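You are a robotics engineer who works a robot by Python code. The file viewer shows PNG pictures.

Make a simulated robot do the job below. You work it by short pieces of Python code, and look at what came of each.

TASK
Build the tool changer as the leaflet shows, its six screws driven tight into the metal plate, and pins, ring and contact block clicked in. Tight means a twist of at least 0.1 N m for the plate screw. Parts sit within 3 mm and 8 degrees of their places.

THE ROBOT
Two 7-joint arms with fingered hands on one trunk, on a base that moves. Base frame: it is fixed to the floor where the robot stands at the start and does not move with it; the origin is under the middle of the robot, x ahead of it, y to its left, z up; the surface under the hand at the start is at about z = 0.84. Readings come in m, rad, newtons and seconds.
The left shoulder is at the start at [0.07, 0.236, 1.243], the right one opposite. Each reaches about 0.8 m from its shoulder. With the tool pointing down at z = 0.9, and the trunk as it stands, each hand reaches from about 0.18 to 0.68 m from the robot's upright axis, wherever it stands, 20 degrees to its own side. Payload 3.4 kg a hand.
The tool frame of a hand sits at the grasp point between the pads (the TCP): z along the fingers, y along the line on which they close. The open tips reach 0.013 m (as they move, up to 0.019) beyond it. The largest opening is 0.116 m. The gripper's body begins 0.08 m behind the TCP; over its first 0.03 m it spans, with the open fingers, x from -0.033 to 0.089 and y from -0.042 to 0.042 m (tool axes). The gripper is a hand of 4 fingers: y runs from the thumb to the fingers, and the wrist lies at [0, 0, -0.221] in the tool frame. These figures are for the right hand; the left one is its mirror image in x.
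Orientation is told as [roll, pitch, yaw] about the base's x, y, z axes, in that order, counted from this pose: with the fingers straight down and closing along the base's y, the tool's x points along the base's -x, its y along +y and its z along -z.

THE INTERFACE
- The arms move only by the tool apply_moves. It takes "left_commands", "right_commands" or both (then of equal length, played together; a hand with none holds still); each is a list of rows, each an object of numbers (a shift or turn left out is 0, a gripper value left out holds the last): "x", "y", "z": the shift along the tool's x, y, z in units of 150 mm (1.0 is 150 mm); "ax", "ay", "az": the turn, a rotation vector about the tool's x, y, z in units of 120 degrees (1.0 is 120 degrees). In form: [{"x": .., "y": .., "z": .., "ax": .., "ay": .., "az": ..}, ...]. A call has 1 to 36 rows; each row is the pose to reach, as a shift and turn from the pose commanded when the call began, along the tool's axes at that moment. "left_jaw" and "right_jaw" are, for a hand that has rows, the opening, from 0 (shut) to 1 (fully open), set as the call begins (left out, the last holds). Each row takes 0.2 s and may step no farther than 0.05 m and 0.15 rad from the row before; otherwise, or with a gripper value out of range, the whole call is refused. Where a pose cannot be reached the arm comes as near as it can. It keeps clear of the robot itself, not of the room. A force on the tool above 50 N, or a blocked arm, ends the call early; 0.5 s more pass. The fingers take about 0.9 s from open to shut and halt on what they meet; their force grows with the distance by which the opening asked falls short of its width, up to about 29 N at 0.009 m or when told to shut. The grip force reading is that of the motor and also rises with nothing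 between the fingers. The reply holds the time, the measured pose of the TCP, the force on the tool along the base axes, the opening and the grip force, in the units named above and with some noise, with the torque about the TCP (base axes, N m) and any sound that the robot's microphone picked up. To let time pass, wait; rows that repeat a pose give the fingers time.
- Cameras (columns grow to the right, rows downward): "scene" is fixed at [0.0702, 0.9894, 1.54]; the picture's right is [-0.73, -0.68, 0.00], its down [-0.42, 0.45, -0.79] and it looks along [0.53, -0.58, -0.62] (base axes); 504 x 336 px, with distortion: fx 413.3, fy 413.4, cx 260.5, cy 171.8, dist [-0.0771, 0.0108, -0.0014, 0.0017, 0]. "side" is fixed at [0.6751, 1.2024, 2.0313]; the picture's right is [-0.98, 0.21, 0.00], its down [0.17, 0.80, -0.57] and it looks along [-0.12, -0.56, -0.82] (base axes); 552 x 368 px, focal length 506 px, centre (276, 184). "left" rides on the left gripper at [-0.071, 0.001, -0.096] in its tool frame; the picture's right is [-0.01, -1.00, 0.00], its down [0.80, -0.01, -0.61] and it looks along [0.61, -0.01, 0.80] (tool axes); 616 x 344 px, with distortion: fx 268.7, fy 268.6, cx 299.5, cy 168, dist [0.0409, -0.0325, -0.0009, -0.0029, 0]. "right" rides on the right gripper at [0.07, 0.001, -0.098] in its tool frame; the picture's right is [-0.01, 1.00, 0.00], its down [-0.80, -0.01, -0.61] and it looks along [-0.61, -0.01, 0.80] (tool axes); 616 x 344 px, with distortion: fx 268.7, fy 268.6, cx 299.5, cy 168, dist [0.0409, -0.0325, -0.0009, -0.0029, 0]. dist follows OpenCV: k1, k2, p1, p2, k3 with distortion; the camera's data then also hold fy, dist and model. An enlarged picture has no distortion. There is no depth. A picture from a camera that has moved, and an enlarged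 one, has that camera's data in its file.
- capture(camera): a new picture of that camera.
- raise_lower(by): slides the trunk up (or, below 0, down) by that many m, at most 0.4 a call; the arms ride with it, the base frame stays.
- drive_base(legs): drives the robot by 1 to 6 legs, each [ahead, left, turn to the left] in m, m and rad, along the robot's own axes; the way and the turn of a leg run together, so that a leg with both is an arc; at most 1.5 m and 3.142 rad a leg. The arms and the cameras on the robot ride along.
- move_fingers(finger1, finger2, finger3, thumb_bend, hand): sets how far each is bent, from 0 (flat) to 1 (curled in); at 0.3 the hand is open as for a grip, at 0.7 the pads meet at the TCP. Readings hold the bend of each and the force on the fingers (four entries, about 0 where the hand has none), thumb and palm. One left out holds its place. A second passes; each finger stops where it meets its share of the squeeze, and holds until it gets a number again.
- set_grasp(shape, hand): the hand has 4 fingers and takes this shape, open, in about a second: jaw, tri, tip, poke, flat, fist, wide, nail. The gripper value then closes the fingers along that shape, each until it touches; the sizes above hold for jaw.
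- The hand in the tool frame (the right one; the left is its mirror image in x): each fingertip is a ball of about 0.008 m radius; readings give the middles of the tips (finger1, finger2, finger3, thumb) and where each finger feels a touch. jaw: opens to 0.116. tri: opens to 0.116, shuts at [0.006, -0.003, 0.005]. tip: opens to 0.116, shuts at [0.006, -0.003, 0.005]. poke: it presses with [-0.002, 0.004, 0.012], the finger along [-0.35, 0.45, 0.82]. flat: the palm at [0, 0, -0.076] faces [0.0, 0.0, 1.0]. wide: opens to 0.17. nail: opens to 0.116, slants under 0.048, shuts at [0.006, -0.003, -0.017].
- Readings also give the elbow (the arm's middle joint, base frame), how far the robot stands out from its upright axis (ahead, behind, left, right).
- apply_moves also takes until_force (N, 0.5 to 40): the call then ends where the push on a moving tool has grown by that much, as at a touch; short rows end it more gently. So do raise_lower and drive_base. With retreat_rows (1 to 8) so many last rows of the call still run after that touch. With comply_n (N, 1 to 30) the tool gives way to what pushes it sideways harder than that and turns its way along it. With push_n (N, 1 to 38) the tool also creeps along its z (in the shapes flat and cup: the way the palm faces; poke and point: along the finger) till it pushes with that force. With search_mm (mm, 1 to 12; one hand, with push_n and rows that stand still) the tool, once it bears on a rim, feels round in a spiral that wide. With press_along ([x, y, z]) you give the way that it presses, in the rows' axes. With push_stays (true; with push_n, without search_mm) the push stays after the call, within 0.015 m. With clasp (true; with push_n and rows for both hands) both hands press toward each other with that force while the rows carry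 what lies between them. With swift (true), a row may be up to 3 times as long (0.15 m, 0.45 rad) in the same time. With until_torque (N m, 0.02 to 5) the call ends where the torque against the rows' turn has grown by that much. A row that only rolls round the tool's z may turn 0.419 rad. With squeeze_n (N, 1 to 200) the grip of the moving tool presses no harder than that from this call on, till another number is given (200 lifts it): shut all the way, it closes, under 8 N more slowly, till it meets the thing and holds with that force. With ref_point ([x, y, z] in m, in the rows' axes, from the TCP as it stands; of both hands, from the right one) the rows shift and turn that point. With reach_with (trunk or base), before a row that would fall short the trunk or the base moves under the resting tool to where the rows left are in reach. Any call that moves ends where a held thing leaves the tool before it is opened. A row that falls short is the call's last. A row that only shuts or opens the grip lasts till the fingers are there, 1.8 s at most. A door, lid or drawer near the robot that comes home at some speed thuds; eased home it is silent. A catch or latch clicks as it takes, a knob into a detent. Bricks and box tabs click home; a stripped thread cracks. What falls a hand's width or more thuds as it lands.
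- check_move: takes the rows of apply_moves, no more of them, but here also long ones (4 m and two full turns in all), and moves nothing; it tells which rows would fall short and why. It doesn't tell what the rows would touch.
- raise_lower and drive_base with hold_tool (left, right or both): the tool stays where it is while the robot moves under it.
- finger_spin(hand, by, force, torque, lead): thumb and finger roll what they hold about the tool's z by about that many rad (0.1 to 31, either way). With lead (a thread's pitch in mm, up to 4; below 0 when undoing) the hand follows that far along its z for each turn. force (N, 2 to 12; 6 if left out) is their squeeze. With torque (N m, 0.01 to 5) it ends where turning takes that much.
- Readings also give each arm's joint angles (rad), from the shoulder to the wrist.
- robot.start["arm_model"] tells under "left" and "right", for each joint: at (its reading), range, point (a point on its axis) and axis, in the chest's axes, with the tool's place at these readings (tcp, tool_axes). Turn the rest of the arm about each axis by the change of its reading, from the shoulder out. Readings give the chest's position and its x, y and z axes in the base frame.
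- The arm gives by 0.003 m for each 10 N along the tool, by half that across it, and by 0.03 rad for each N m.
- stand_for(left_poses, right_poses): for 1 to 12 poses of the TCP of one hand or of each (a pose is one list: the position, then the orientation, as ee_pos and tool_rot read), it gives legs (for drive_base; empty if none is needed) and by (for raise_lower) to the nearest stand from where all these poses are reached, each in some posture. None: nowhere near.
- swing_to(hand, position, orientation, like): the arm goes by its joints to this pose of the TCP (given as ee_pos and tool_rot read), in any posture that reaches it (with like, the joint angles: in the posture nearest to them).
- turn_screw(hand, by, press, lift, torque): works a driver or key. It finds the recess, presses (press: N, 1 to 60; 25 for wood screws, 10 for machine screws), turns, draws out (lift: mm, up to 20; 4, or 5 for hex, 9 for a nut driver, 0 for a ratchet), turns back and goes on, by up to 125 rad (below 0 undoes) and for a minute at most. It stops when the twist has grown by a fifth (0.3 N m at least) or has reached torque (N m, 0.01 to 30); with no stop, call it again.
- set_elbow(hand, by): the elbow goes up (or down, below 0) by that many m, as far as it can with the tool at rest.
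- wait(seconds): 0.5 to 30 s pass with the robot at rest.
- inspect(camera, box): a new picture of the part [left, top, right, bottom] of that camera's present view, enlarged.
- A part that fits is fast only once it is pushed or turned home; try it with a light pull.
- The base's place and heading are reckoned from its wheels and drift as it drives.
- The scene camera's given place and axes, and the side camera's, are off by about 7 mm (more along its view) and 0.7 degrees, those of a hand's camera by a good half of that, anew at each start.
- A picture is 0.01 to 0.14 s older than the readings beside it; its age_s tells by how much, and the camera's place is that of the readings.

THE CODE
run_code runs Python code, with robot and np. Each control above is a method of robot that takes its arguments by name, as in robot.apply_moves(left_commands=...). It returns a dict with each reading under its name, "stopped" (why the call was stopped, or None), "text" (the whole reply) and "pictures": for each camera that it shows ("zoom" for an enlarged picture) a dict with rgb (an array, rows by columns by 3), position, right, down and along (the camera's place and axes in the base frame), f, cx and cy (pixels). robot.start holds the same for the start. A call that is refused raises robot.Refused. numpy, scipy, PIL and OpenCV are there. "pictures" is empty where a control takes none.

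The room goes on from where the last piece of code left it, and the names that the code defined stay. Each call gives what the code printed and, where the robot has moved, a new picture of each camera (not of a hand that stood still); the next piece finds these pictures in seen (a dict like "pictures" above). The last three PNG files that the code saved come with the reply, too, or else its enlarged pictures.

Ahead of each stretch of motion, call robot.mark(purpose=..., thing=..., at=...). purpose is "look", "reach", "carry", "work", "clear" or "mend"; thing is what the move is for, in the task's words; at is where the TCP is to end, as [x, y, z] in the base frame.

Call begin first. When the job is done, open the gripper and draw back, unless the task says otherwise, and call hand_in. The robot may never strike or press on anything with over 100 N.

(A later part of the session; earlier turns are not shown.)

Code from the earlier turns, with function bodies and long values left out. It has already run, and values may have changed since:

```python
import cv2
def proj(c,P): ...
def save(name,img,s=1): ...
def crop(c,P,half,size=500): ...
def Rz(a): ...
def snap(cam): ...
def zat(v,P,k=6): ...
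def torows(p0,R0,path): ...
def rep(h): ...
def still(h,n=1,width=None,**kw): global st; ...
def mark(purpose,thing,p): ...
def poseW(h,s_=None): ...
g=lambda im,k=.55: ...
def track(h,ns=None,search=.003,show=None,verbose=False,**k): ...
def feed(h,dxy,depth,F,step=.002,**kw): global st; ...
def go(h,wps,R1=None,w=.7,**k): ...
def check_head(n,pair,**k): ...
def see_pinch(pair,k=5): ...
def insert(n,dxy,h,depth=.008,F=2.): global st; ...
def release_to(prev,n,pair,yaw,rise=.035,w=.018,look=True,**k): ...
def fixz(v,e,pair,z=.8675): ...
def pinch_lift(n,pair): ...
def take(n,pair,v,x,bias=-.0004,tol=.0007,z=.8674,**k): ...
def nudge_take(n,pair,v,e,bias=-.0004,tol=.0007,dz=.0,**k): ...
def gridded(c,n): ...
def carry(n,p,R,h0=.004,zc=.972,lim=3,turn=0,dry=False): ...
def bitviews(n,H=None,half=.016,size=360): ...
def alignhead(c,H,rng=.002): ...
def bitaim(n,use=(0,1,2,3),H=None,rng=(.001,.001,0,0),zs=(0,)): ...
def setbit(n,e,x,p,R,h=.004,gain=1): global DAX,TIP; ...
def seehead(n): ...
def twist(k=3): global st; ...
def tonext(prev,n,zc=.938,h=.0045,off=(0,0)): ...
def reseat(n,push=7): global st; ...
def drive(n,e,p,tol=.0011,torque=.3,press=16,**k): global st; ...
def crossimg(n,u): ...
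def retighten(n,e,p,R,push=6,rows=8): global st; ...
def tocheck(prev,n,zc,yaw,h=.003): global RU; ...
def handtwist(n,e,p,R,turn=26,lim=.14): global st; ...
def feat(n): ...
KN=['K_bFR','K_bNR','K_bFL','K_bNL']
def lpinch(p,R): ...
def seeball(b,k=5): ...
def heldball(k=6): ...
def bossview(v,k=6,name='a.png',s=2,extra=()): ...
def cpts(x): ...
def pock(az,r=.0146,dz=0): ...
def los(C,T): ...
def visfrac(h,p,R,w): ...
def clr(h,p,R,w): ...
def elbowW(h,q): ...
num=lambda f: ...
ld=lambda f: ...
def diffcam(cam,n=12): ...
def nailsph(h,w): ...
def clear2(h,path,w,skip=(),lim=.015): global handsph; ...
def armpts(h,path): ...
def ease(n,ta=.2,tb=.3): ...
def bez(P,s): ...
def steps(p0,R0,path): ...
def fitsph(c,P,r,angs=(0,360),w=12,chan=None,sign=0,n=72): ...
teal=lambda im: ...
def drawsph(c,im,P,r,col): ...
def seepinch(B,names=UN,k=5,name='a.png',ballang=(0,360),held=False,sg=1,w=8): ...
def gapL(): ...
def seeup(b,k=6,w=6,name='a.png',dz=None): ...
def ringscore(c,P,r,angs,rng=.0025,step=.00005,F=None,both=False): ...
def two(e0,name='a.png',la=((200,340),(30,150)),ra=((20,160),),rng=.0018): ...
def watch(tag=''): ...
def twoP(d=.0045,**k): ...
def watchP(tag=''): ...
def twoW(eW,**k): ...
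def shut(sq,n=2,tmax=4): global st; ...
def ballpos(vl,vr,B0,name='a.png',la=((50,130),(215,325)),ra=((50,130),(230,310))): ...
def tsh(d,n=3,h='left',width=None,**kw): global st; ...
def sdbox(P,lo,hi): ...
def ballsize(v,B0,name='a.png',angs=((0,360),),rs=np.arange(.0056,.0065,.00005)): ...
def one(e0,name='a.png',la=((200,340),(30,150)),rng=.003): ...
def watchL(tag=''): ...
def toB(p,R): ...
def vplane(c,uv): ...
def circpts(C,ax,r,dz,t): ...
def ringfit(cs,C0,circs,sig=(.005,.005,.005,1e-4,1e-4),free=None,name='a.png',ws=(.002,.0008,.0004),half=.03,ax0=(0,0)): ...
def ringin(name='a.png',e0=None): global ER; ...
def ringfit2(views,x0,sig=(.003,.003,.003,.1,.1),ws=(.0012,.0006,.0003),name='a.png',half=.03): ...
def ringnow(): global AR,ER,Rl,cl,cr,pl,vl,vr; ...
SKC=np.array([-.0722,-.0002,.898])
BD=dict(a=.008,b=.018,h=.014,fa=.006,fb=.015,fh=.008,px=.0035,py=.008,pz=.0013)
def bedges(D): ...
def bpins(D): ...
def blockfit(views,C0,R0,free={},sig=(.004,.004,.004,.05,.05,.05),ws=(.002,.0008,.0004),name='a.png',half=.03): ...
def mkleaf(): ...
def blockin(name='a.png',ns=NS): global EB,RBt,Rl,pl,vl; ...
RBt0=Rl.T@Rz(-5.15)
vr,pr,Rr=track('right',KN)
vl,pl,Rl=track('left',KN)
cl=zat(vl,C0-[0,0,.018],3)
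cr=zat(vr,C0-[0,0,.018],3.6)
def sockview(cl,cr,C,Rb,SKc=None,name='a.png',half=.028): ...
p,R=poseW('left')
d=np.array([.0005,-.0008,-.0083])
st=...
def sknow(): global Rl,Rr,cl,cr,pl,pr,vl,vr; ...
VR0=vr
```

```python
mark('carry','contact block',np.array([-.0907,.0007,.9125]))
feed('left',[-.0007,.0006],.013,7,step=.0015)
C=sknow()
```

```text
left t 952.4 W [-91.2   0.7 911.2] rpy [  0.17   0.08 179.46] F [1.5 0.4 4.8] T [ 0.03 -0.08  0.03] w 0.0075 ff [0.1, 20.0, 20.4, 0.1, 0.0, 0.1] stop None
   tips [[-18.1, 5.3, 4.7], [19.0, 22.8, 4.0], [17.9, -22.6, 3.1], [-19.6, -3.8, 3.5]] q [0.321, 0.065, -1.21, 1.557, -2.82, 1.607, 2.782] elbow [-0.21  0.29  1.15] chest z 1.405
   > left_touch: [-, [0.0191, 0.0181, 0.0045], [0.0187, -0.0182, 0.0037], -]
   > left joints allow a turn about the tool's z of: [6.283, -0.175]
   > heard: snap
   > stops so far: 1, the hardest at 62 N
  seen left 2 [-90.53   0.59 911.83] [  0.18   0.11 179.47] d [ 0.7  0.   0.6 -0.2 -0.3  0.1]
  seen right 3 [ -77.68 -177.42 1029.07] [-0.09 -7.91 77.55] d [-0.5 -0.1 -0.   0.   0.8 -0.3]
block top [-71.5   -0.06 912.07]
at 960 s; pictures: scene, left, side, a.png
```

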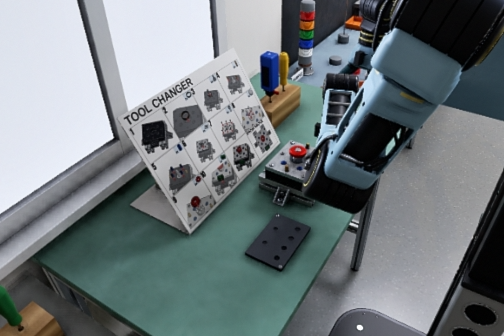

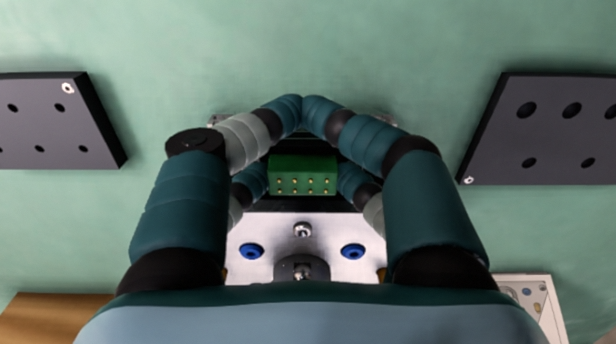

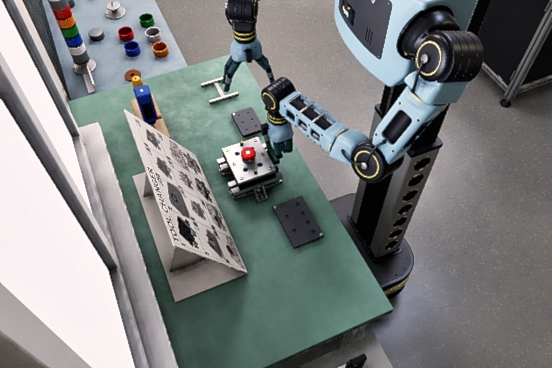

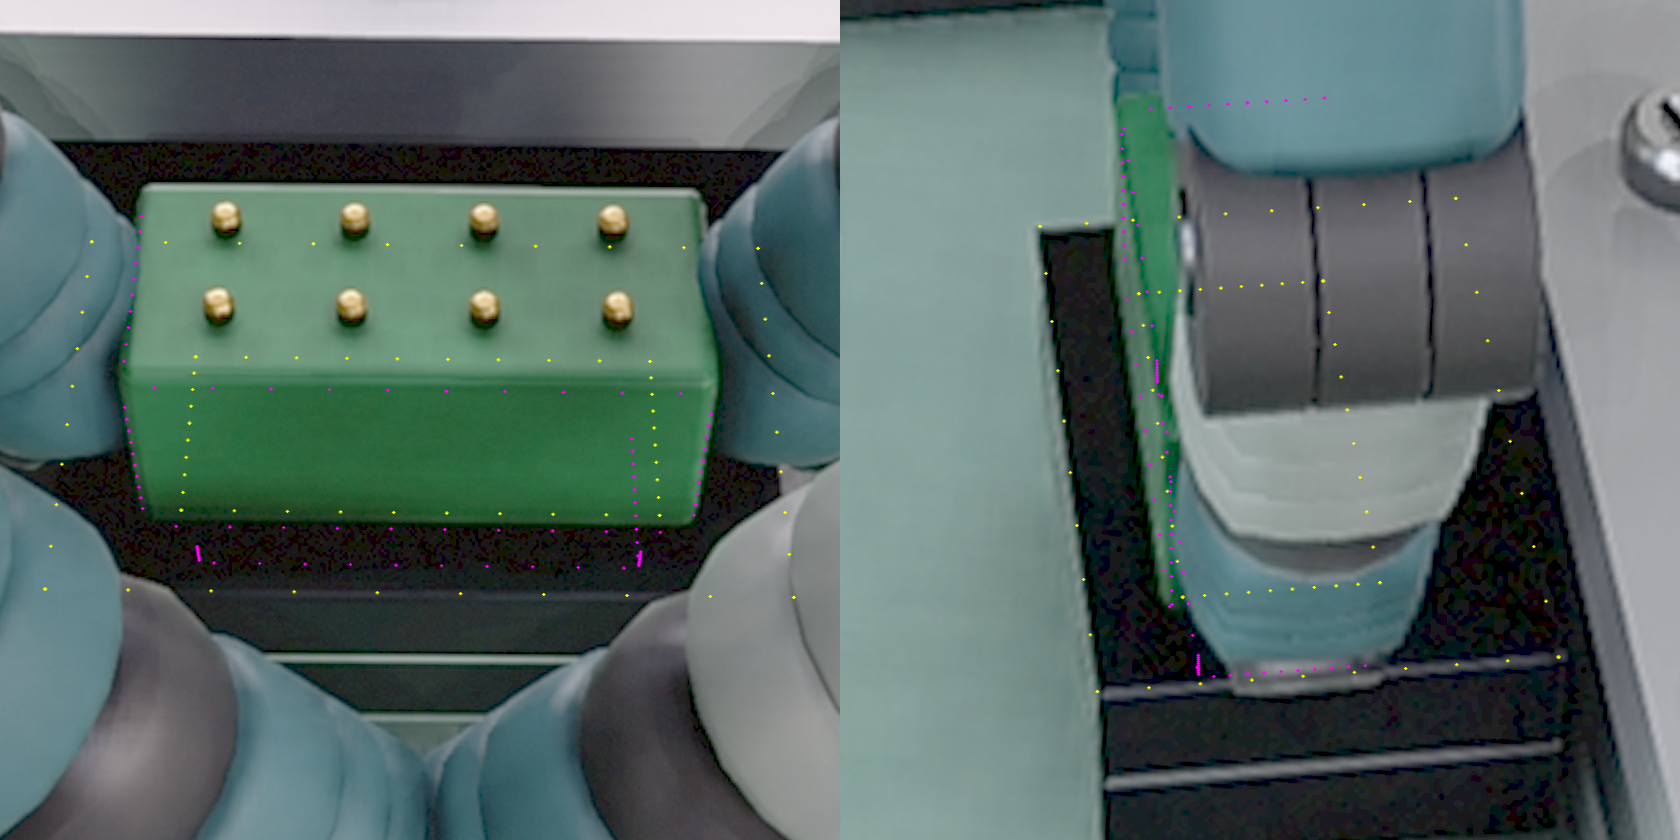

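```python
mark('work','contact block',np.array([-.0907,.0007,.9110]))
tsh([0,0,.003],n=3)
F1=np.array(st['left_force'])
mark('work','contact block',np.array([-.0907,.0007,.9135]))
tsh([0,0,-.0072],n=5)
C=sknow()
```

```text
left t 960.6 W [-90.8   1.  911.7] rpy [  0.16   0.46 179.54] F [ 1.9  1.8 10.8] T [ 0.06 -0.21  0.03] w 0.0076 ff [0.0, 21.2, 22.7, 0.0, 0.1, 0.0] stop None
   tips [[-18.1, 5.3, 4.7], [19.0, 22.8, 4.0], [17.9, -22.6, 3.1], [-19.6, -3.8, 3.5]] q [0.321, 0.061, -1.211, 1.552, -2.824, 1.602, 2.784] elbow [-0.21  0.28  1.15] chest z 1.4065
   > left_touch: [-, [0.0185, 0.0176, 0.0038], [0.0195, -0.0186, 0.0045], -]
   > left joints allow a turn about the tool's z of: [6.283, -0.175]
   > stops so far: 1, the hardest at 62 N
left t 962.1 W [-91.1   0.6 912.4] rpy [  0.19  -0.23 179.47] F [ 1.6 -1.3 -3.9] T [0.03 0.03 0.01] w 0.0076 ff [0.0, 20.6, 19.6, 0.1, 0.0, 0.0] stop None
   tips [[-18.1, 5.3, 4.7], [19.0, 22.8, 4.0], [17.9, -22.6, 3.1], [-19.6, -3.8, 3.5]] q [0.321, 0.065, -1.208, 1.56, -2.817, 1.611, 2.782] elbow [-0.2   0.29  1.15] chest z 1.4053
   > left_touch: [-, [0.0191, 0.0178, 0.0032], [0.0197, -0.0178, 0.0044], -]
   > left joints allow a turn about the tool's z of: [6.283, -0.175]
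   > stops so far: 1, the hardest at 62 N
  seen left 2 [-90.71   0.59 912.51] [  0.18  -0.26 179.44] d [ 0.4  0.   0.   0.4  0.1 -0.3]
  seen right 3 [ -77.42 -177.57 1029.06] [-0.05 -7.88 77.49] d [-0.5  0.2  0.1  0.1 -0.   1.1]
block top [-71.67  -0.06 912.63]
at 969 s; pictures: scene, side, a.png
```

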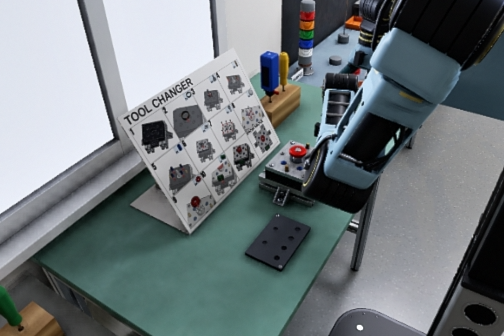

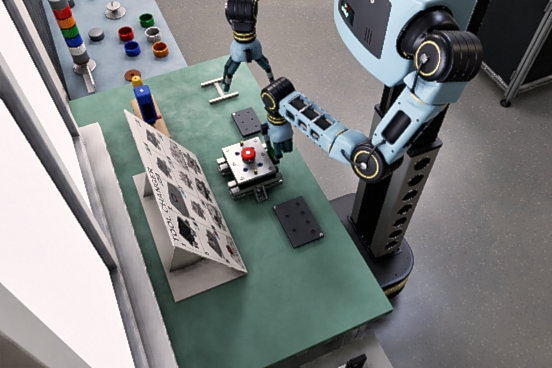

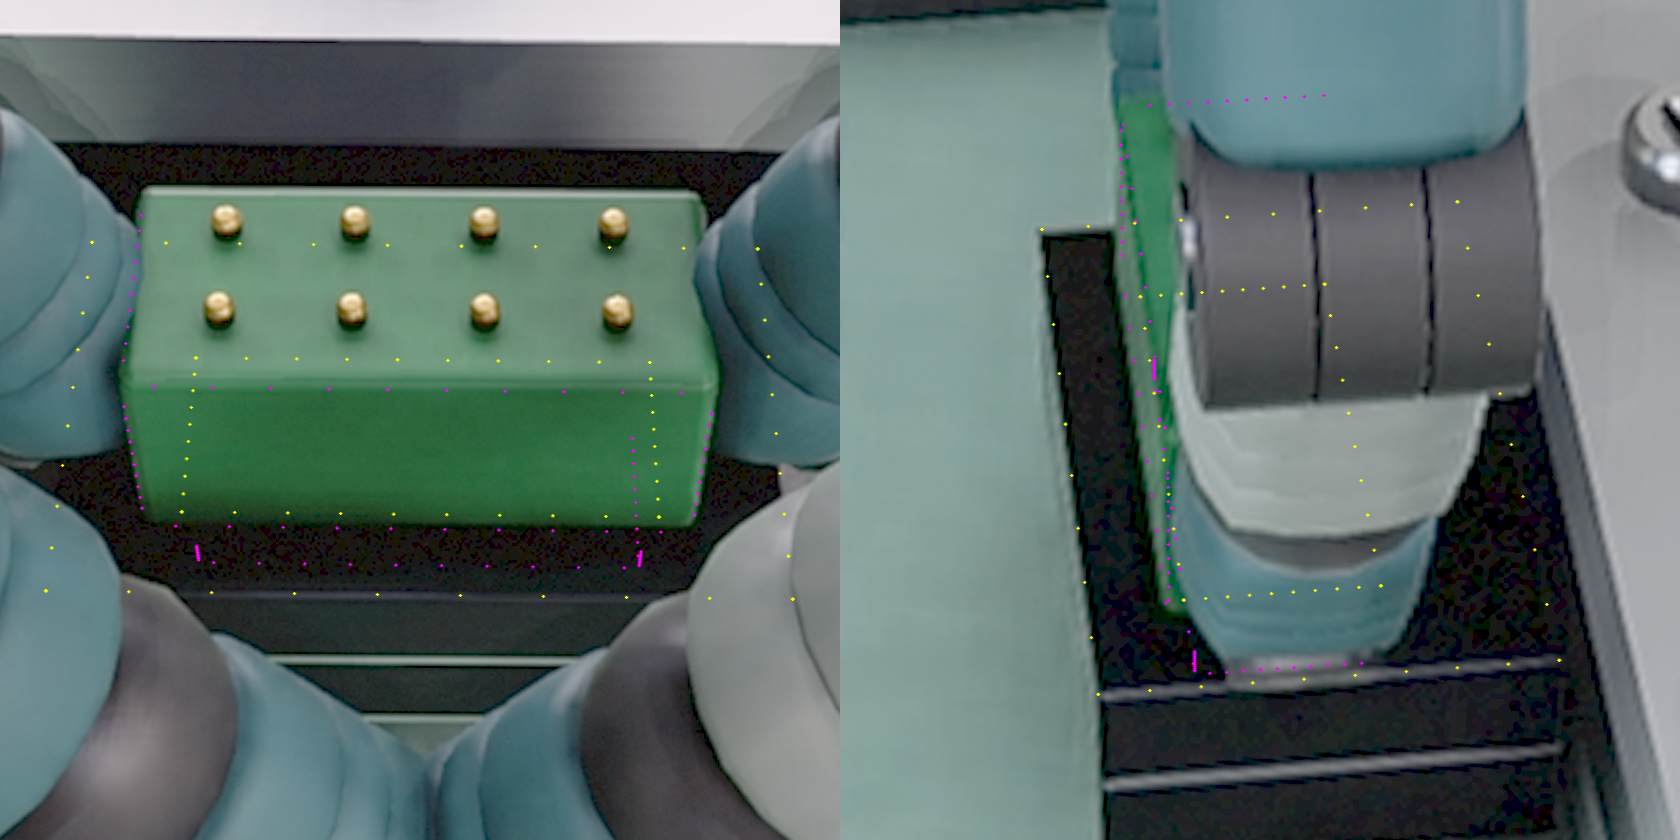

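```python
p,R=poseW('left')
tgt=np.array([-.11,.16,1.05])
path=[(p+[0,0,.05],R),(np.array([-.10,.04,1.01]),R),(tgt,R)]
print(robot.check_move(left_commands=torows(p,R,path))['text'])
```

```text
every row is in reach
left fingertips at the last pose, as now bent (base frame): [[0.408, 0.463, 1.046], [0.449, 0.453, 1.047], [0.439, 0.498, 1.047], [0.406, 0.472, 1.047]]
at 972 s; pictures: scene, side
```

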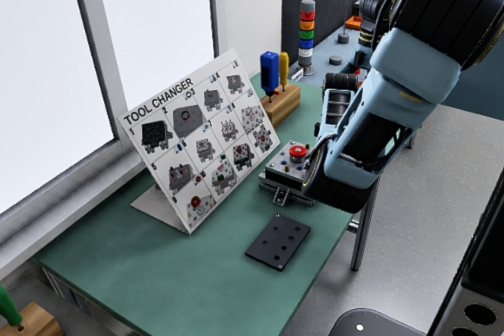

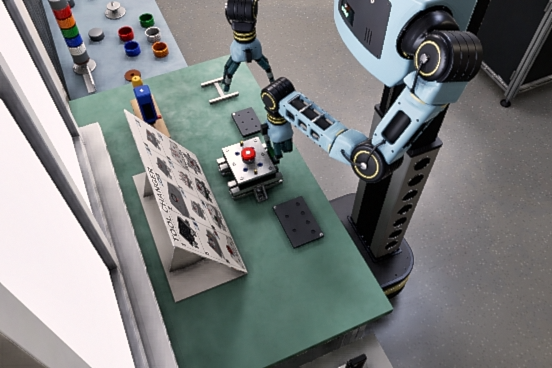

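```python
mark('clear','contact block',tgt)
still('left',1,width=.055)
ok=min(abs(t[1]) for t in st['left_fingertips'])>.029 and max(st['left_finger forces'])<1.5
print(ok)
if ok:
    p,R=poseW('left')
    go('left',[p+[-.002,0,.075],tgt],width=.116,v=.2,rad=.04)
```

```text
left t 973.5 W [-91.1   0.4 912.6] rpy [  0.18  -0.12 179.54] F [ 0.5  0.6 -0.8] T [0.03 0.01 0.01] w 0.0552 ff [0.1, 0.1, 0.0, 0.0, 0.1, 0.1] stop None
   tips [[-18.7, 35.1, 4.5], [19.1, 36.1, 5.2], [18.9, -35.8, 4.4], [-19.4, -35.1, 5.0]] q [0.321, 0.065, -1.21, 1.56, -2.817, 1.611, 2.782] elbow [-0.21  0.29  1.15] chest z 1.4059
   > left_mean force: [1.03, -0.02, -0.7]
   > right_mean force: [0.06, -0.08, -0.12]
   > left joints allow a turn about the tool's z of: [6.283, -0.175]
   > stops so far: 1, the hardest at 62 N
True
left t 975.9 W [-109.6  162.  1052.5] rpy [  0.13  -0.06 179.43] F [-0.7  0.1  0.8] T [0. 0. 0.] w 0.116 ff [0.0, 0.0, 0.0, 0.0, 0.1, 0.1] stop None
   tips [[-18.6, 65.8, 4.7], [18.7, 66.2, 5.0], [18.7, -65.0, 5.2], [-17.3, -66.2, 5.1]] q [0.281, 0.613, -0.951, 2.384, -2.512, 1.95, 2.812] elbow [-0.22  0.44  1.18] chest z 1.4045
   > left joints allow a turn about the tool's z of: [6.283, -0.175]
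   > stops so far: 1, the hardest at 62 N
at 976 s; pictures: scene, left, side
```

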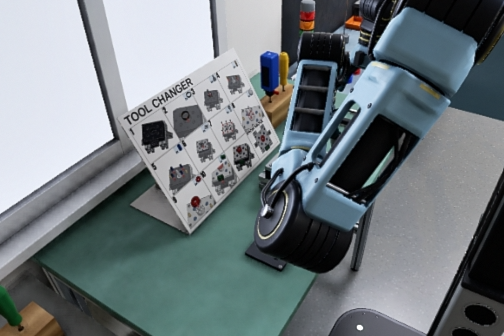

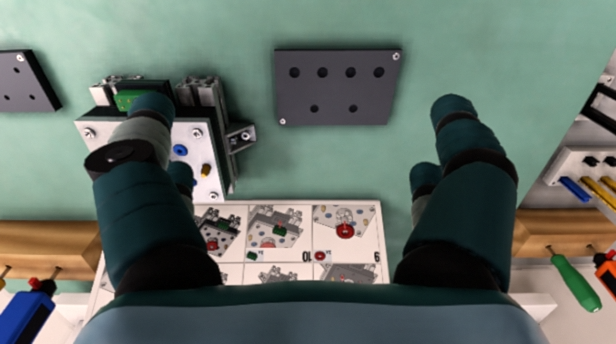

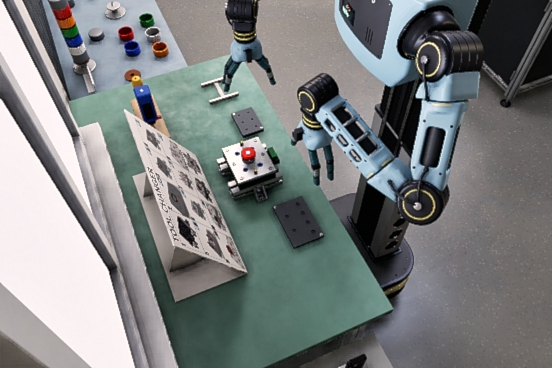

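```python
from PIL import Image
vr=snap('right'); vl=snap('left'); vs=snap('side')
a=zat(vr,np.array([-.015,0,.92]),1.5)['rgb']; b=zat(vr,np.array([0,0,.935]),5)['rgb']
Image.fromarray(np.hstack([a[::-1,::-1],b[::-1,::-1]]) if a.shape==b.shape else a).save('a.png')
z=robot.inspect(camera='side',box=[205,120,295,210])['pictures']['zoom']['rgb']
z2=robot.inspect(camera='side',box=[110,50,330,270])['pictures']['zoom']['rgb']
Image.fromarray(np.hstack([np.array(Image.fromarray(x).resize((800,800),Image.LANCZOS)) for x in (z,z2)])).save('b.png')
z3=robot.inspect(camera='left',box=[170,190,400,290])['pictures']['zoom']['rgb']
z4=robot.capture(camera='right')['pictures']['right']['rgb']
z3=np.array(Image.fromarray(z3[::-1,::-1]).resize((1232,536),Image.LANCZOS)); z4=np.array(Image.fromarray(z4).resize((1232,688),Image.LANCZOS))
Image.fromarray(np.vstack([z3,z4])).save('c.png')
```

```text
at 976 s; pictures: a.png, b.png, c.png
```

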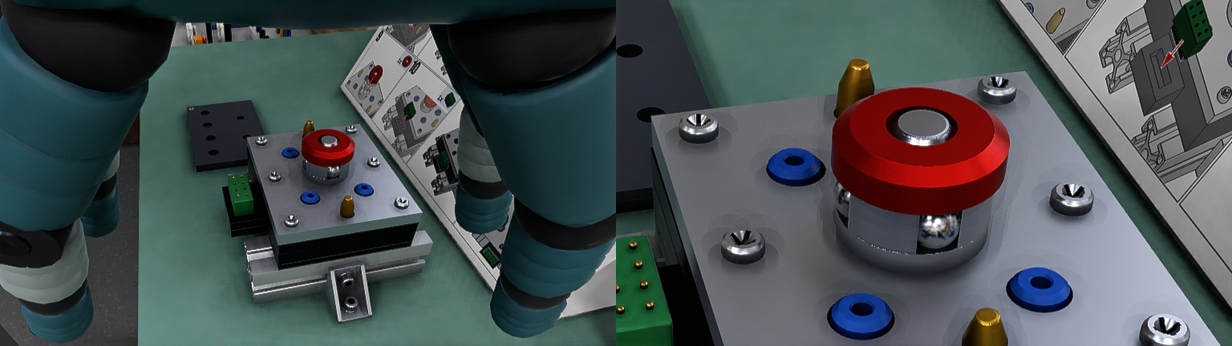

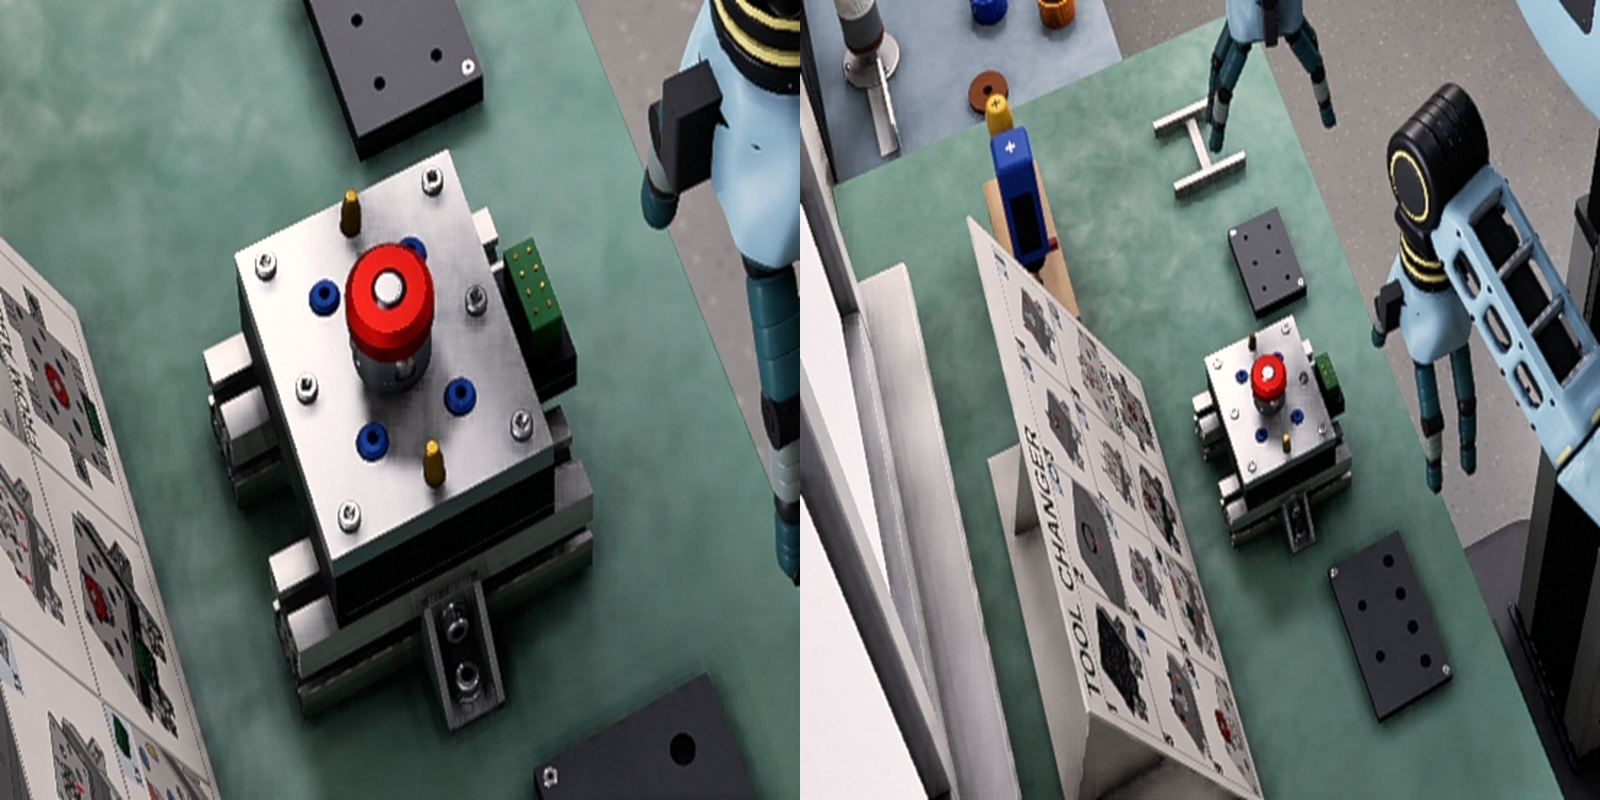

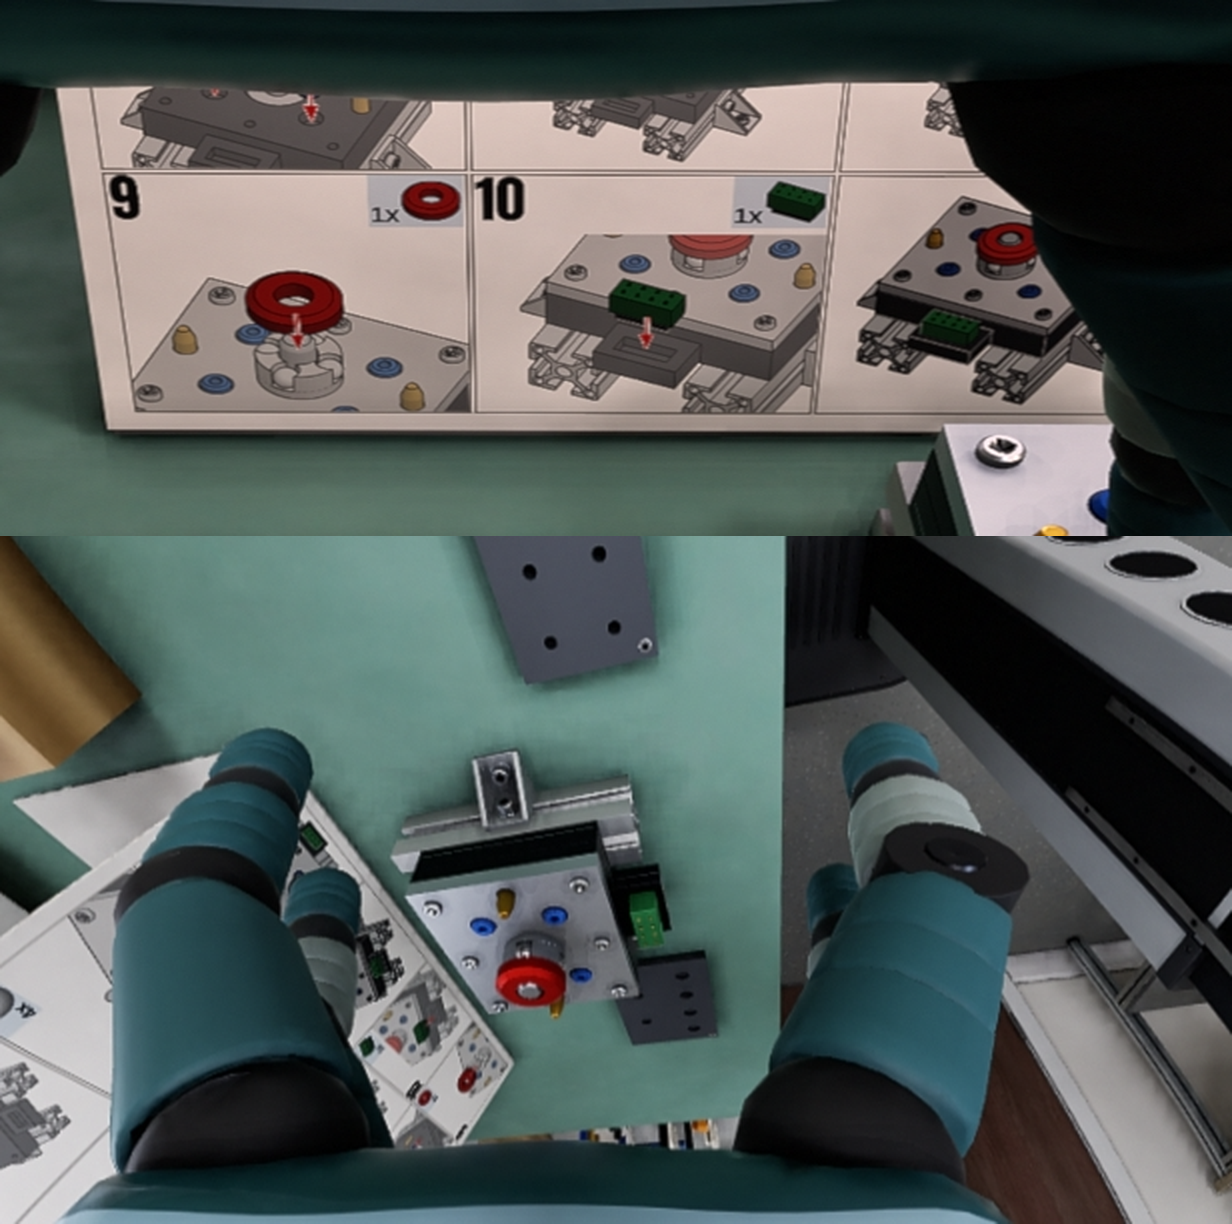

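```python
s0=robot.start['pictures']['side']['rgb']; s1=robot.capture(camera='side')['pictures']['side']['rgb']
Image.fromarray(np.hstack([s0[:,:420],s1[:,:420]])).resize((1680,736),Image.LANCZOS).save('a.png')
b=np.mean([zat(vr,np.array([-.066,0,.905]),6)['rgb'] for i in range(4)],0)
b=(255*(b/255)**.6).astype(np.uint8)
Image.fromarray(b[::-1,::-1]).resize((1232,688),Image.LANCZOS).save('b.png')
```

```text
at 976 s; pictures: a.png, b.png
```

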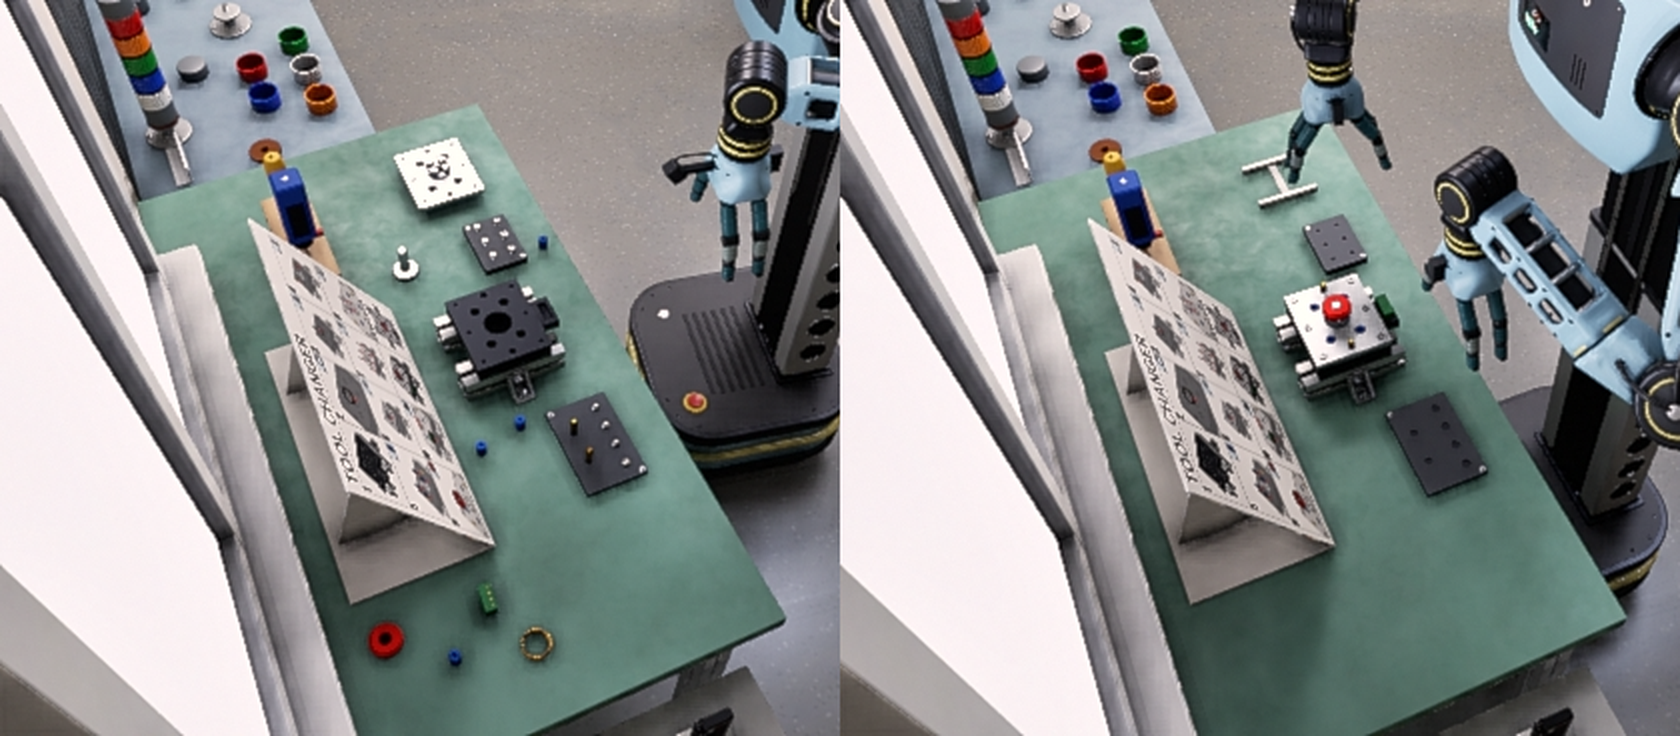

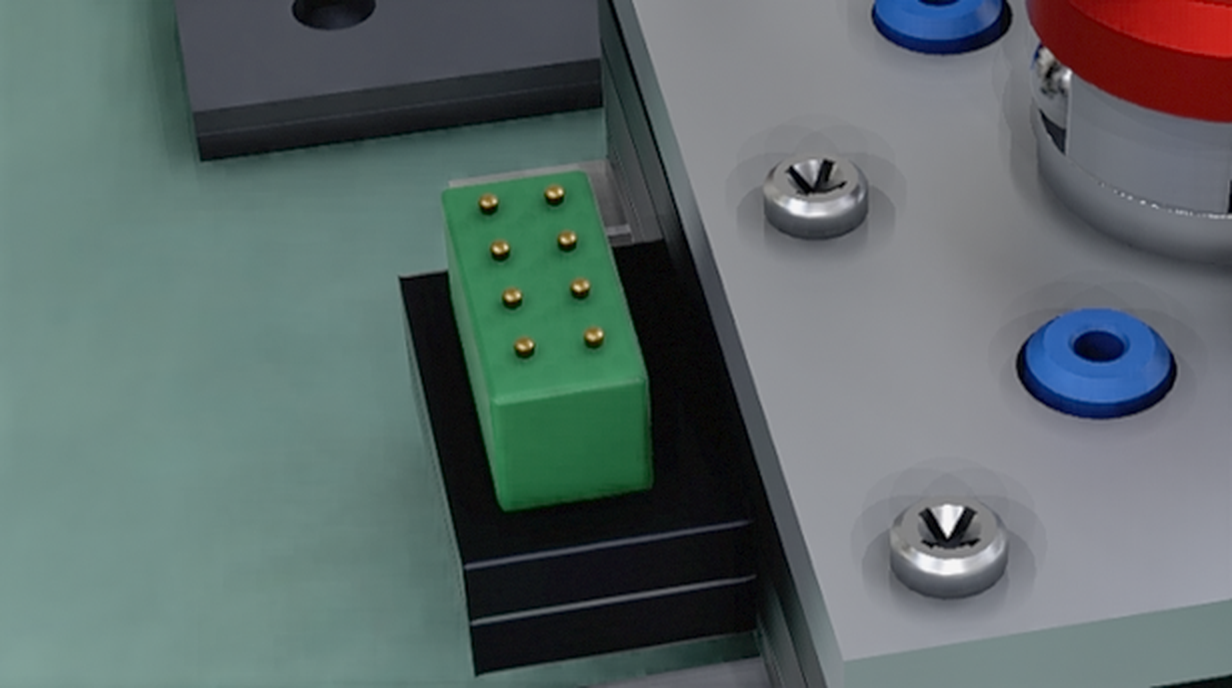

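Request:
hand_in()

```text
Handed in.
```

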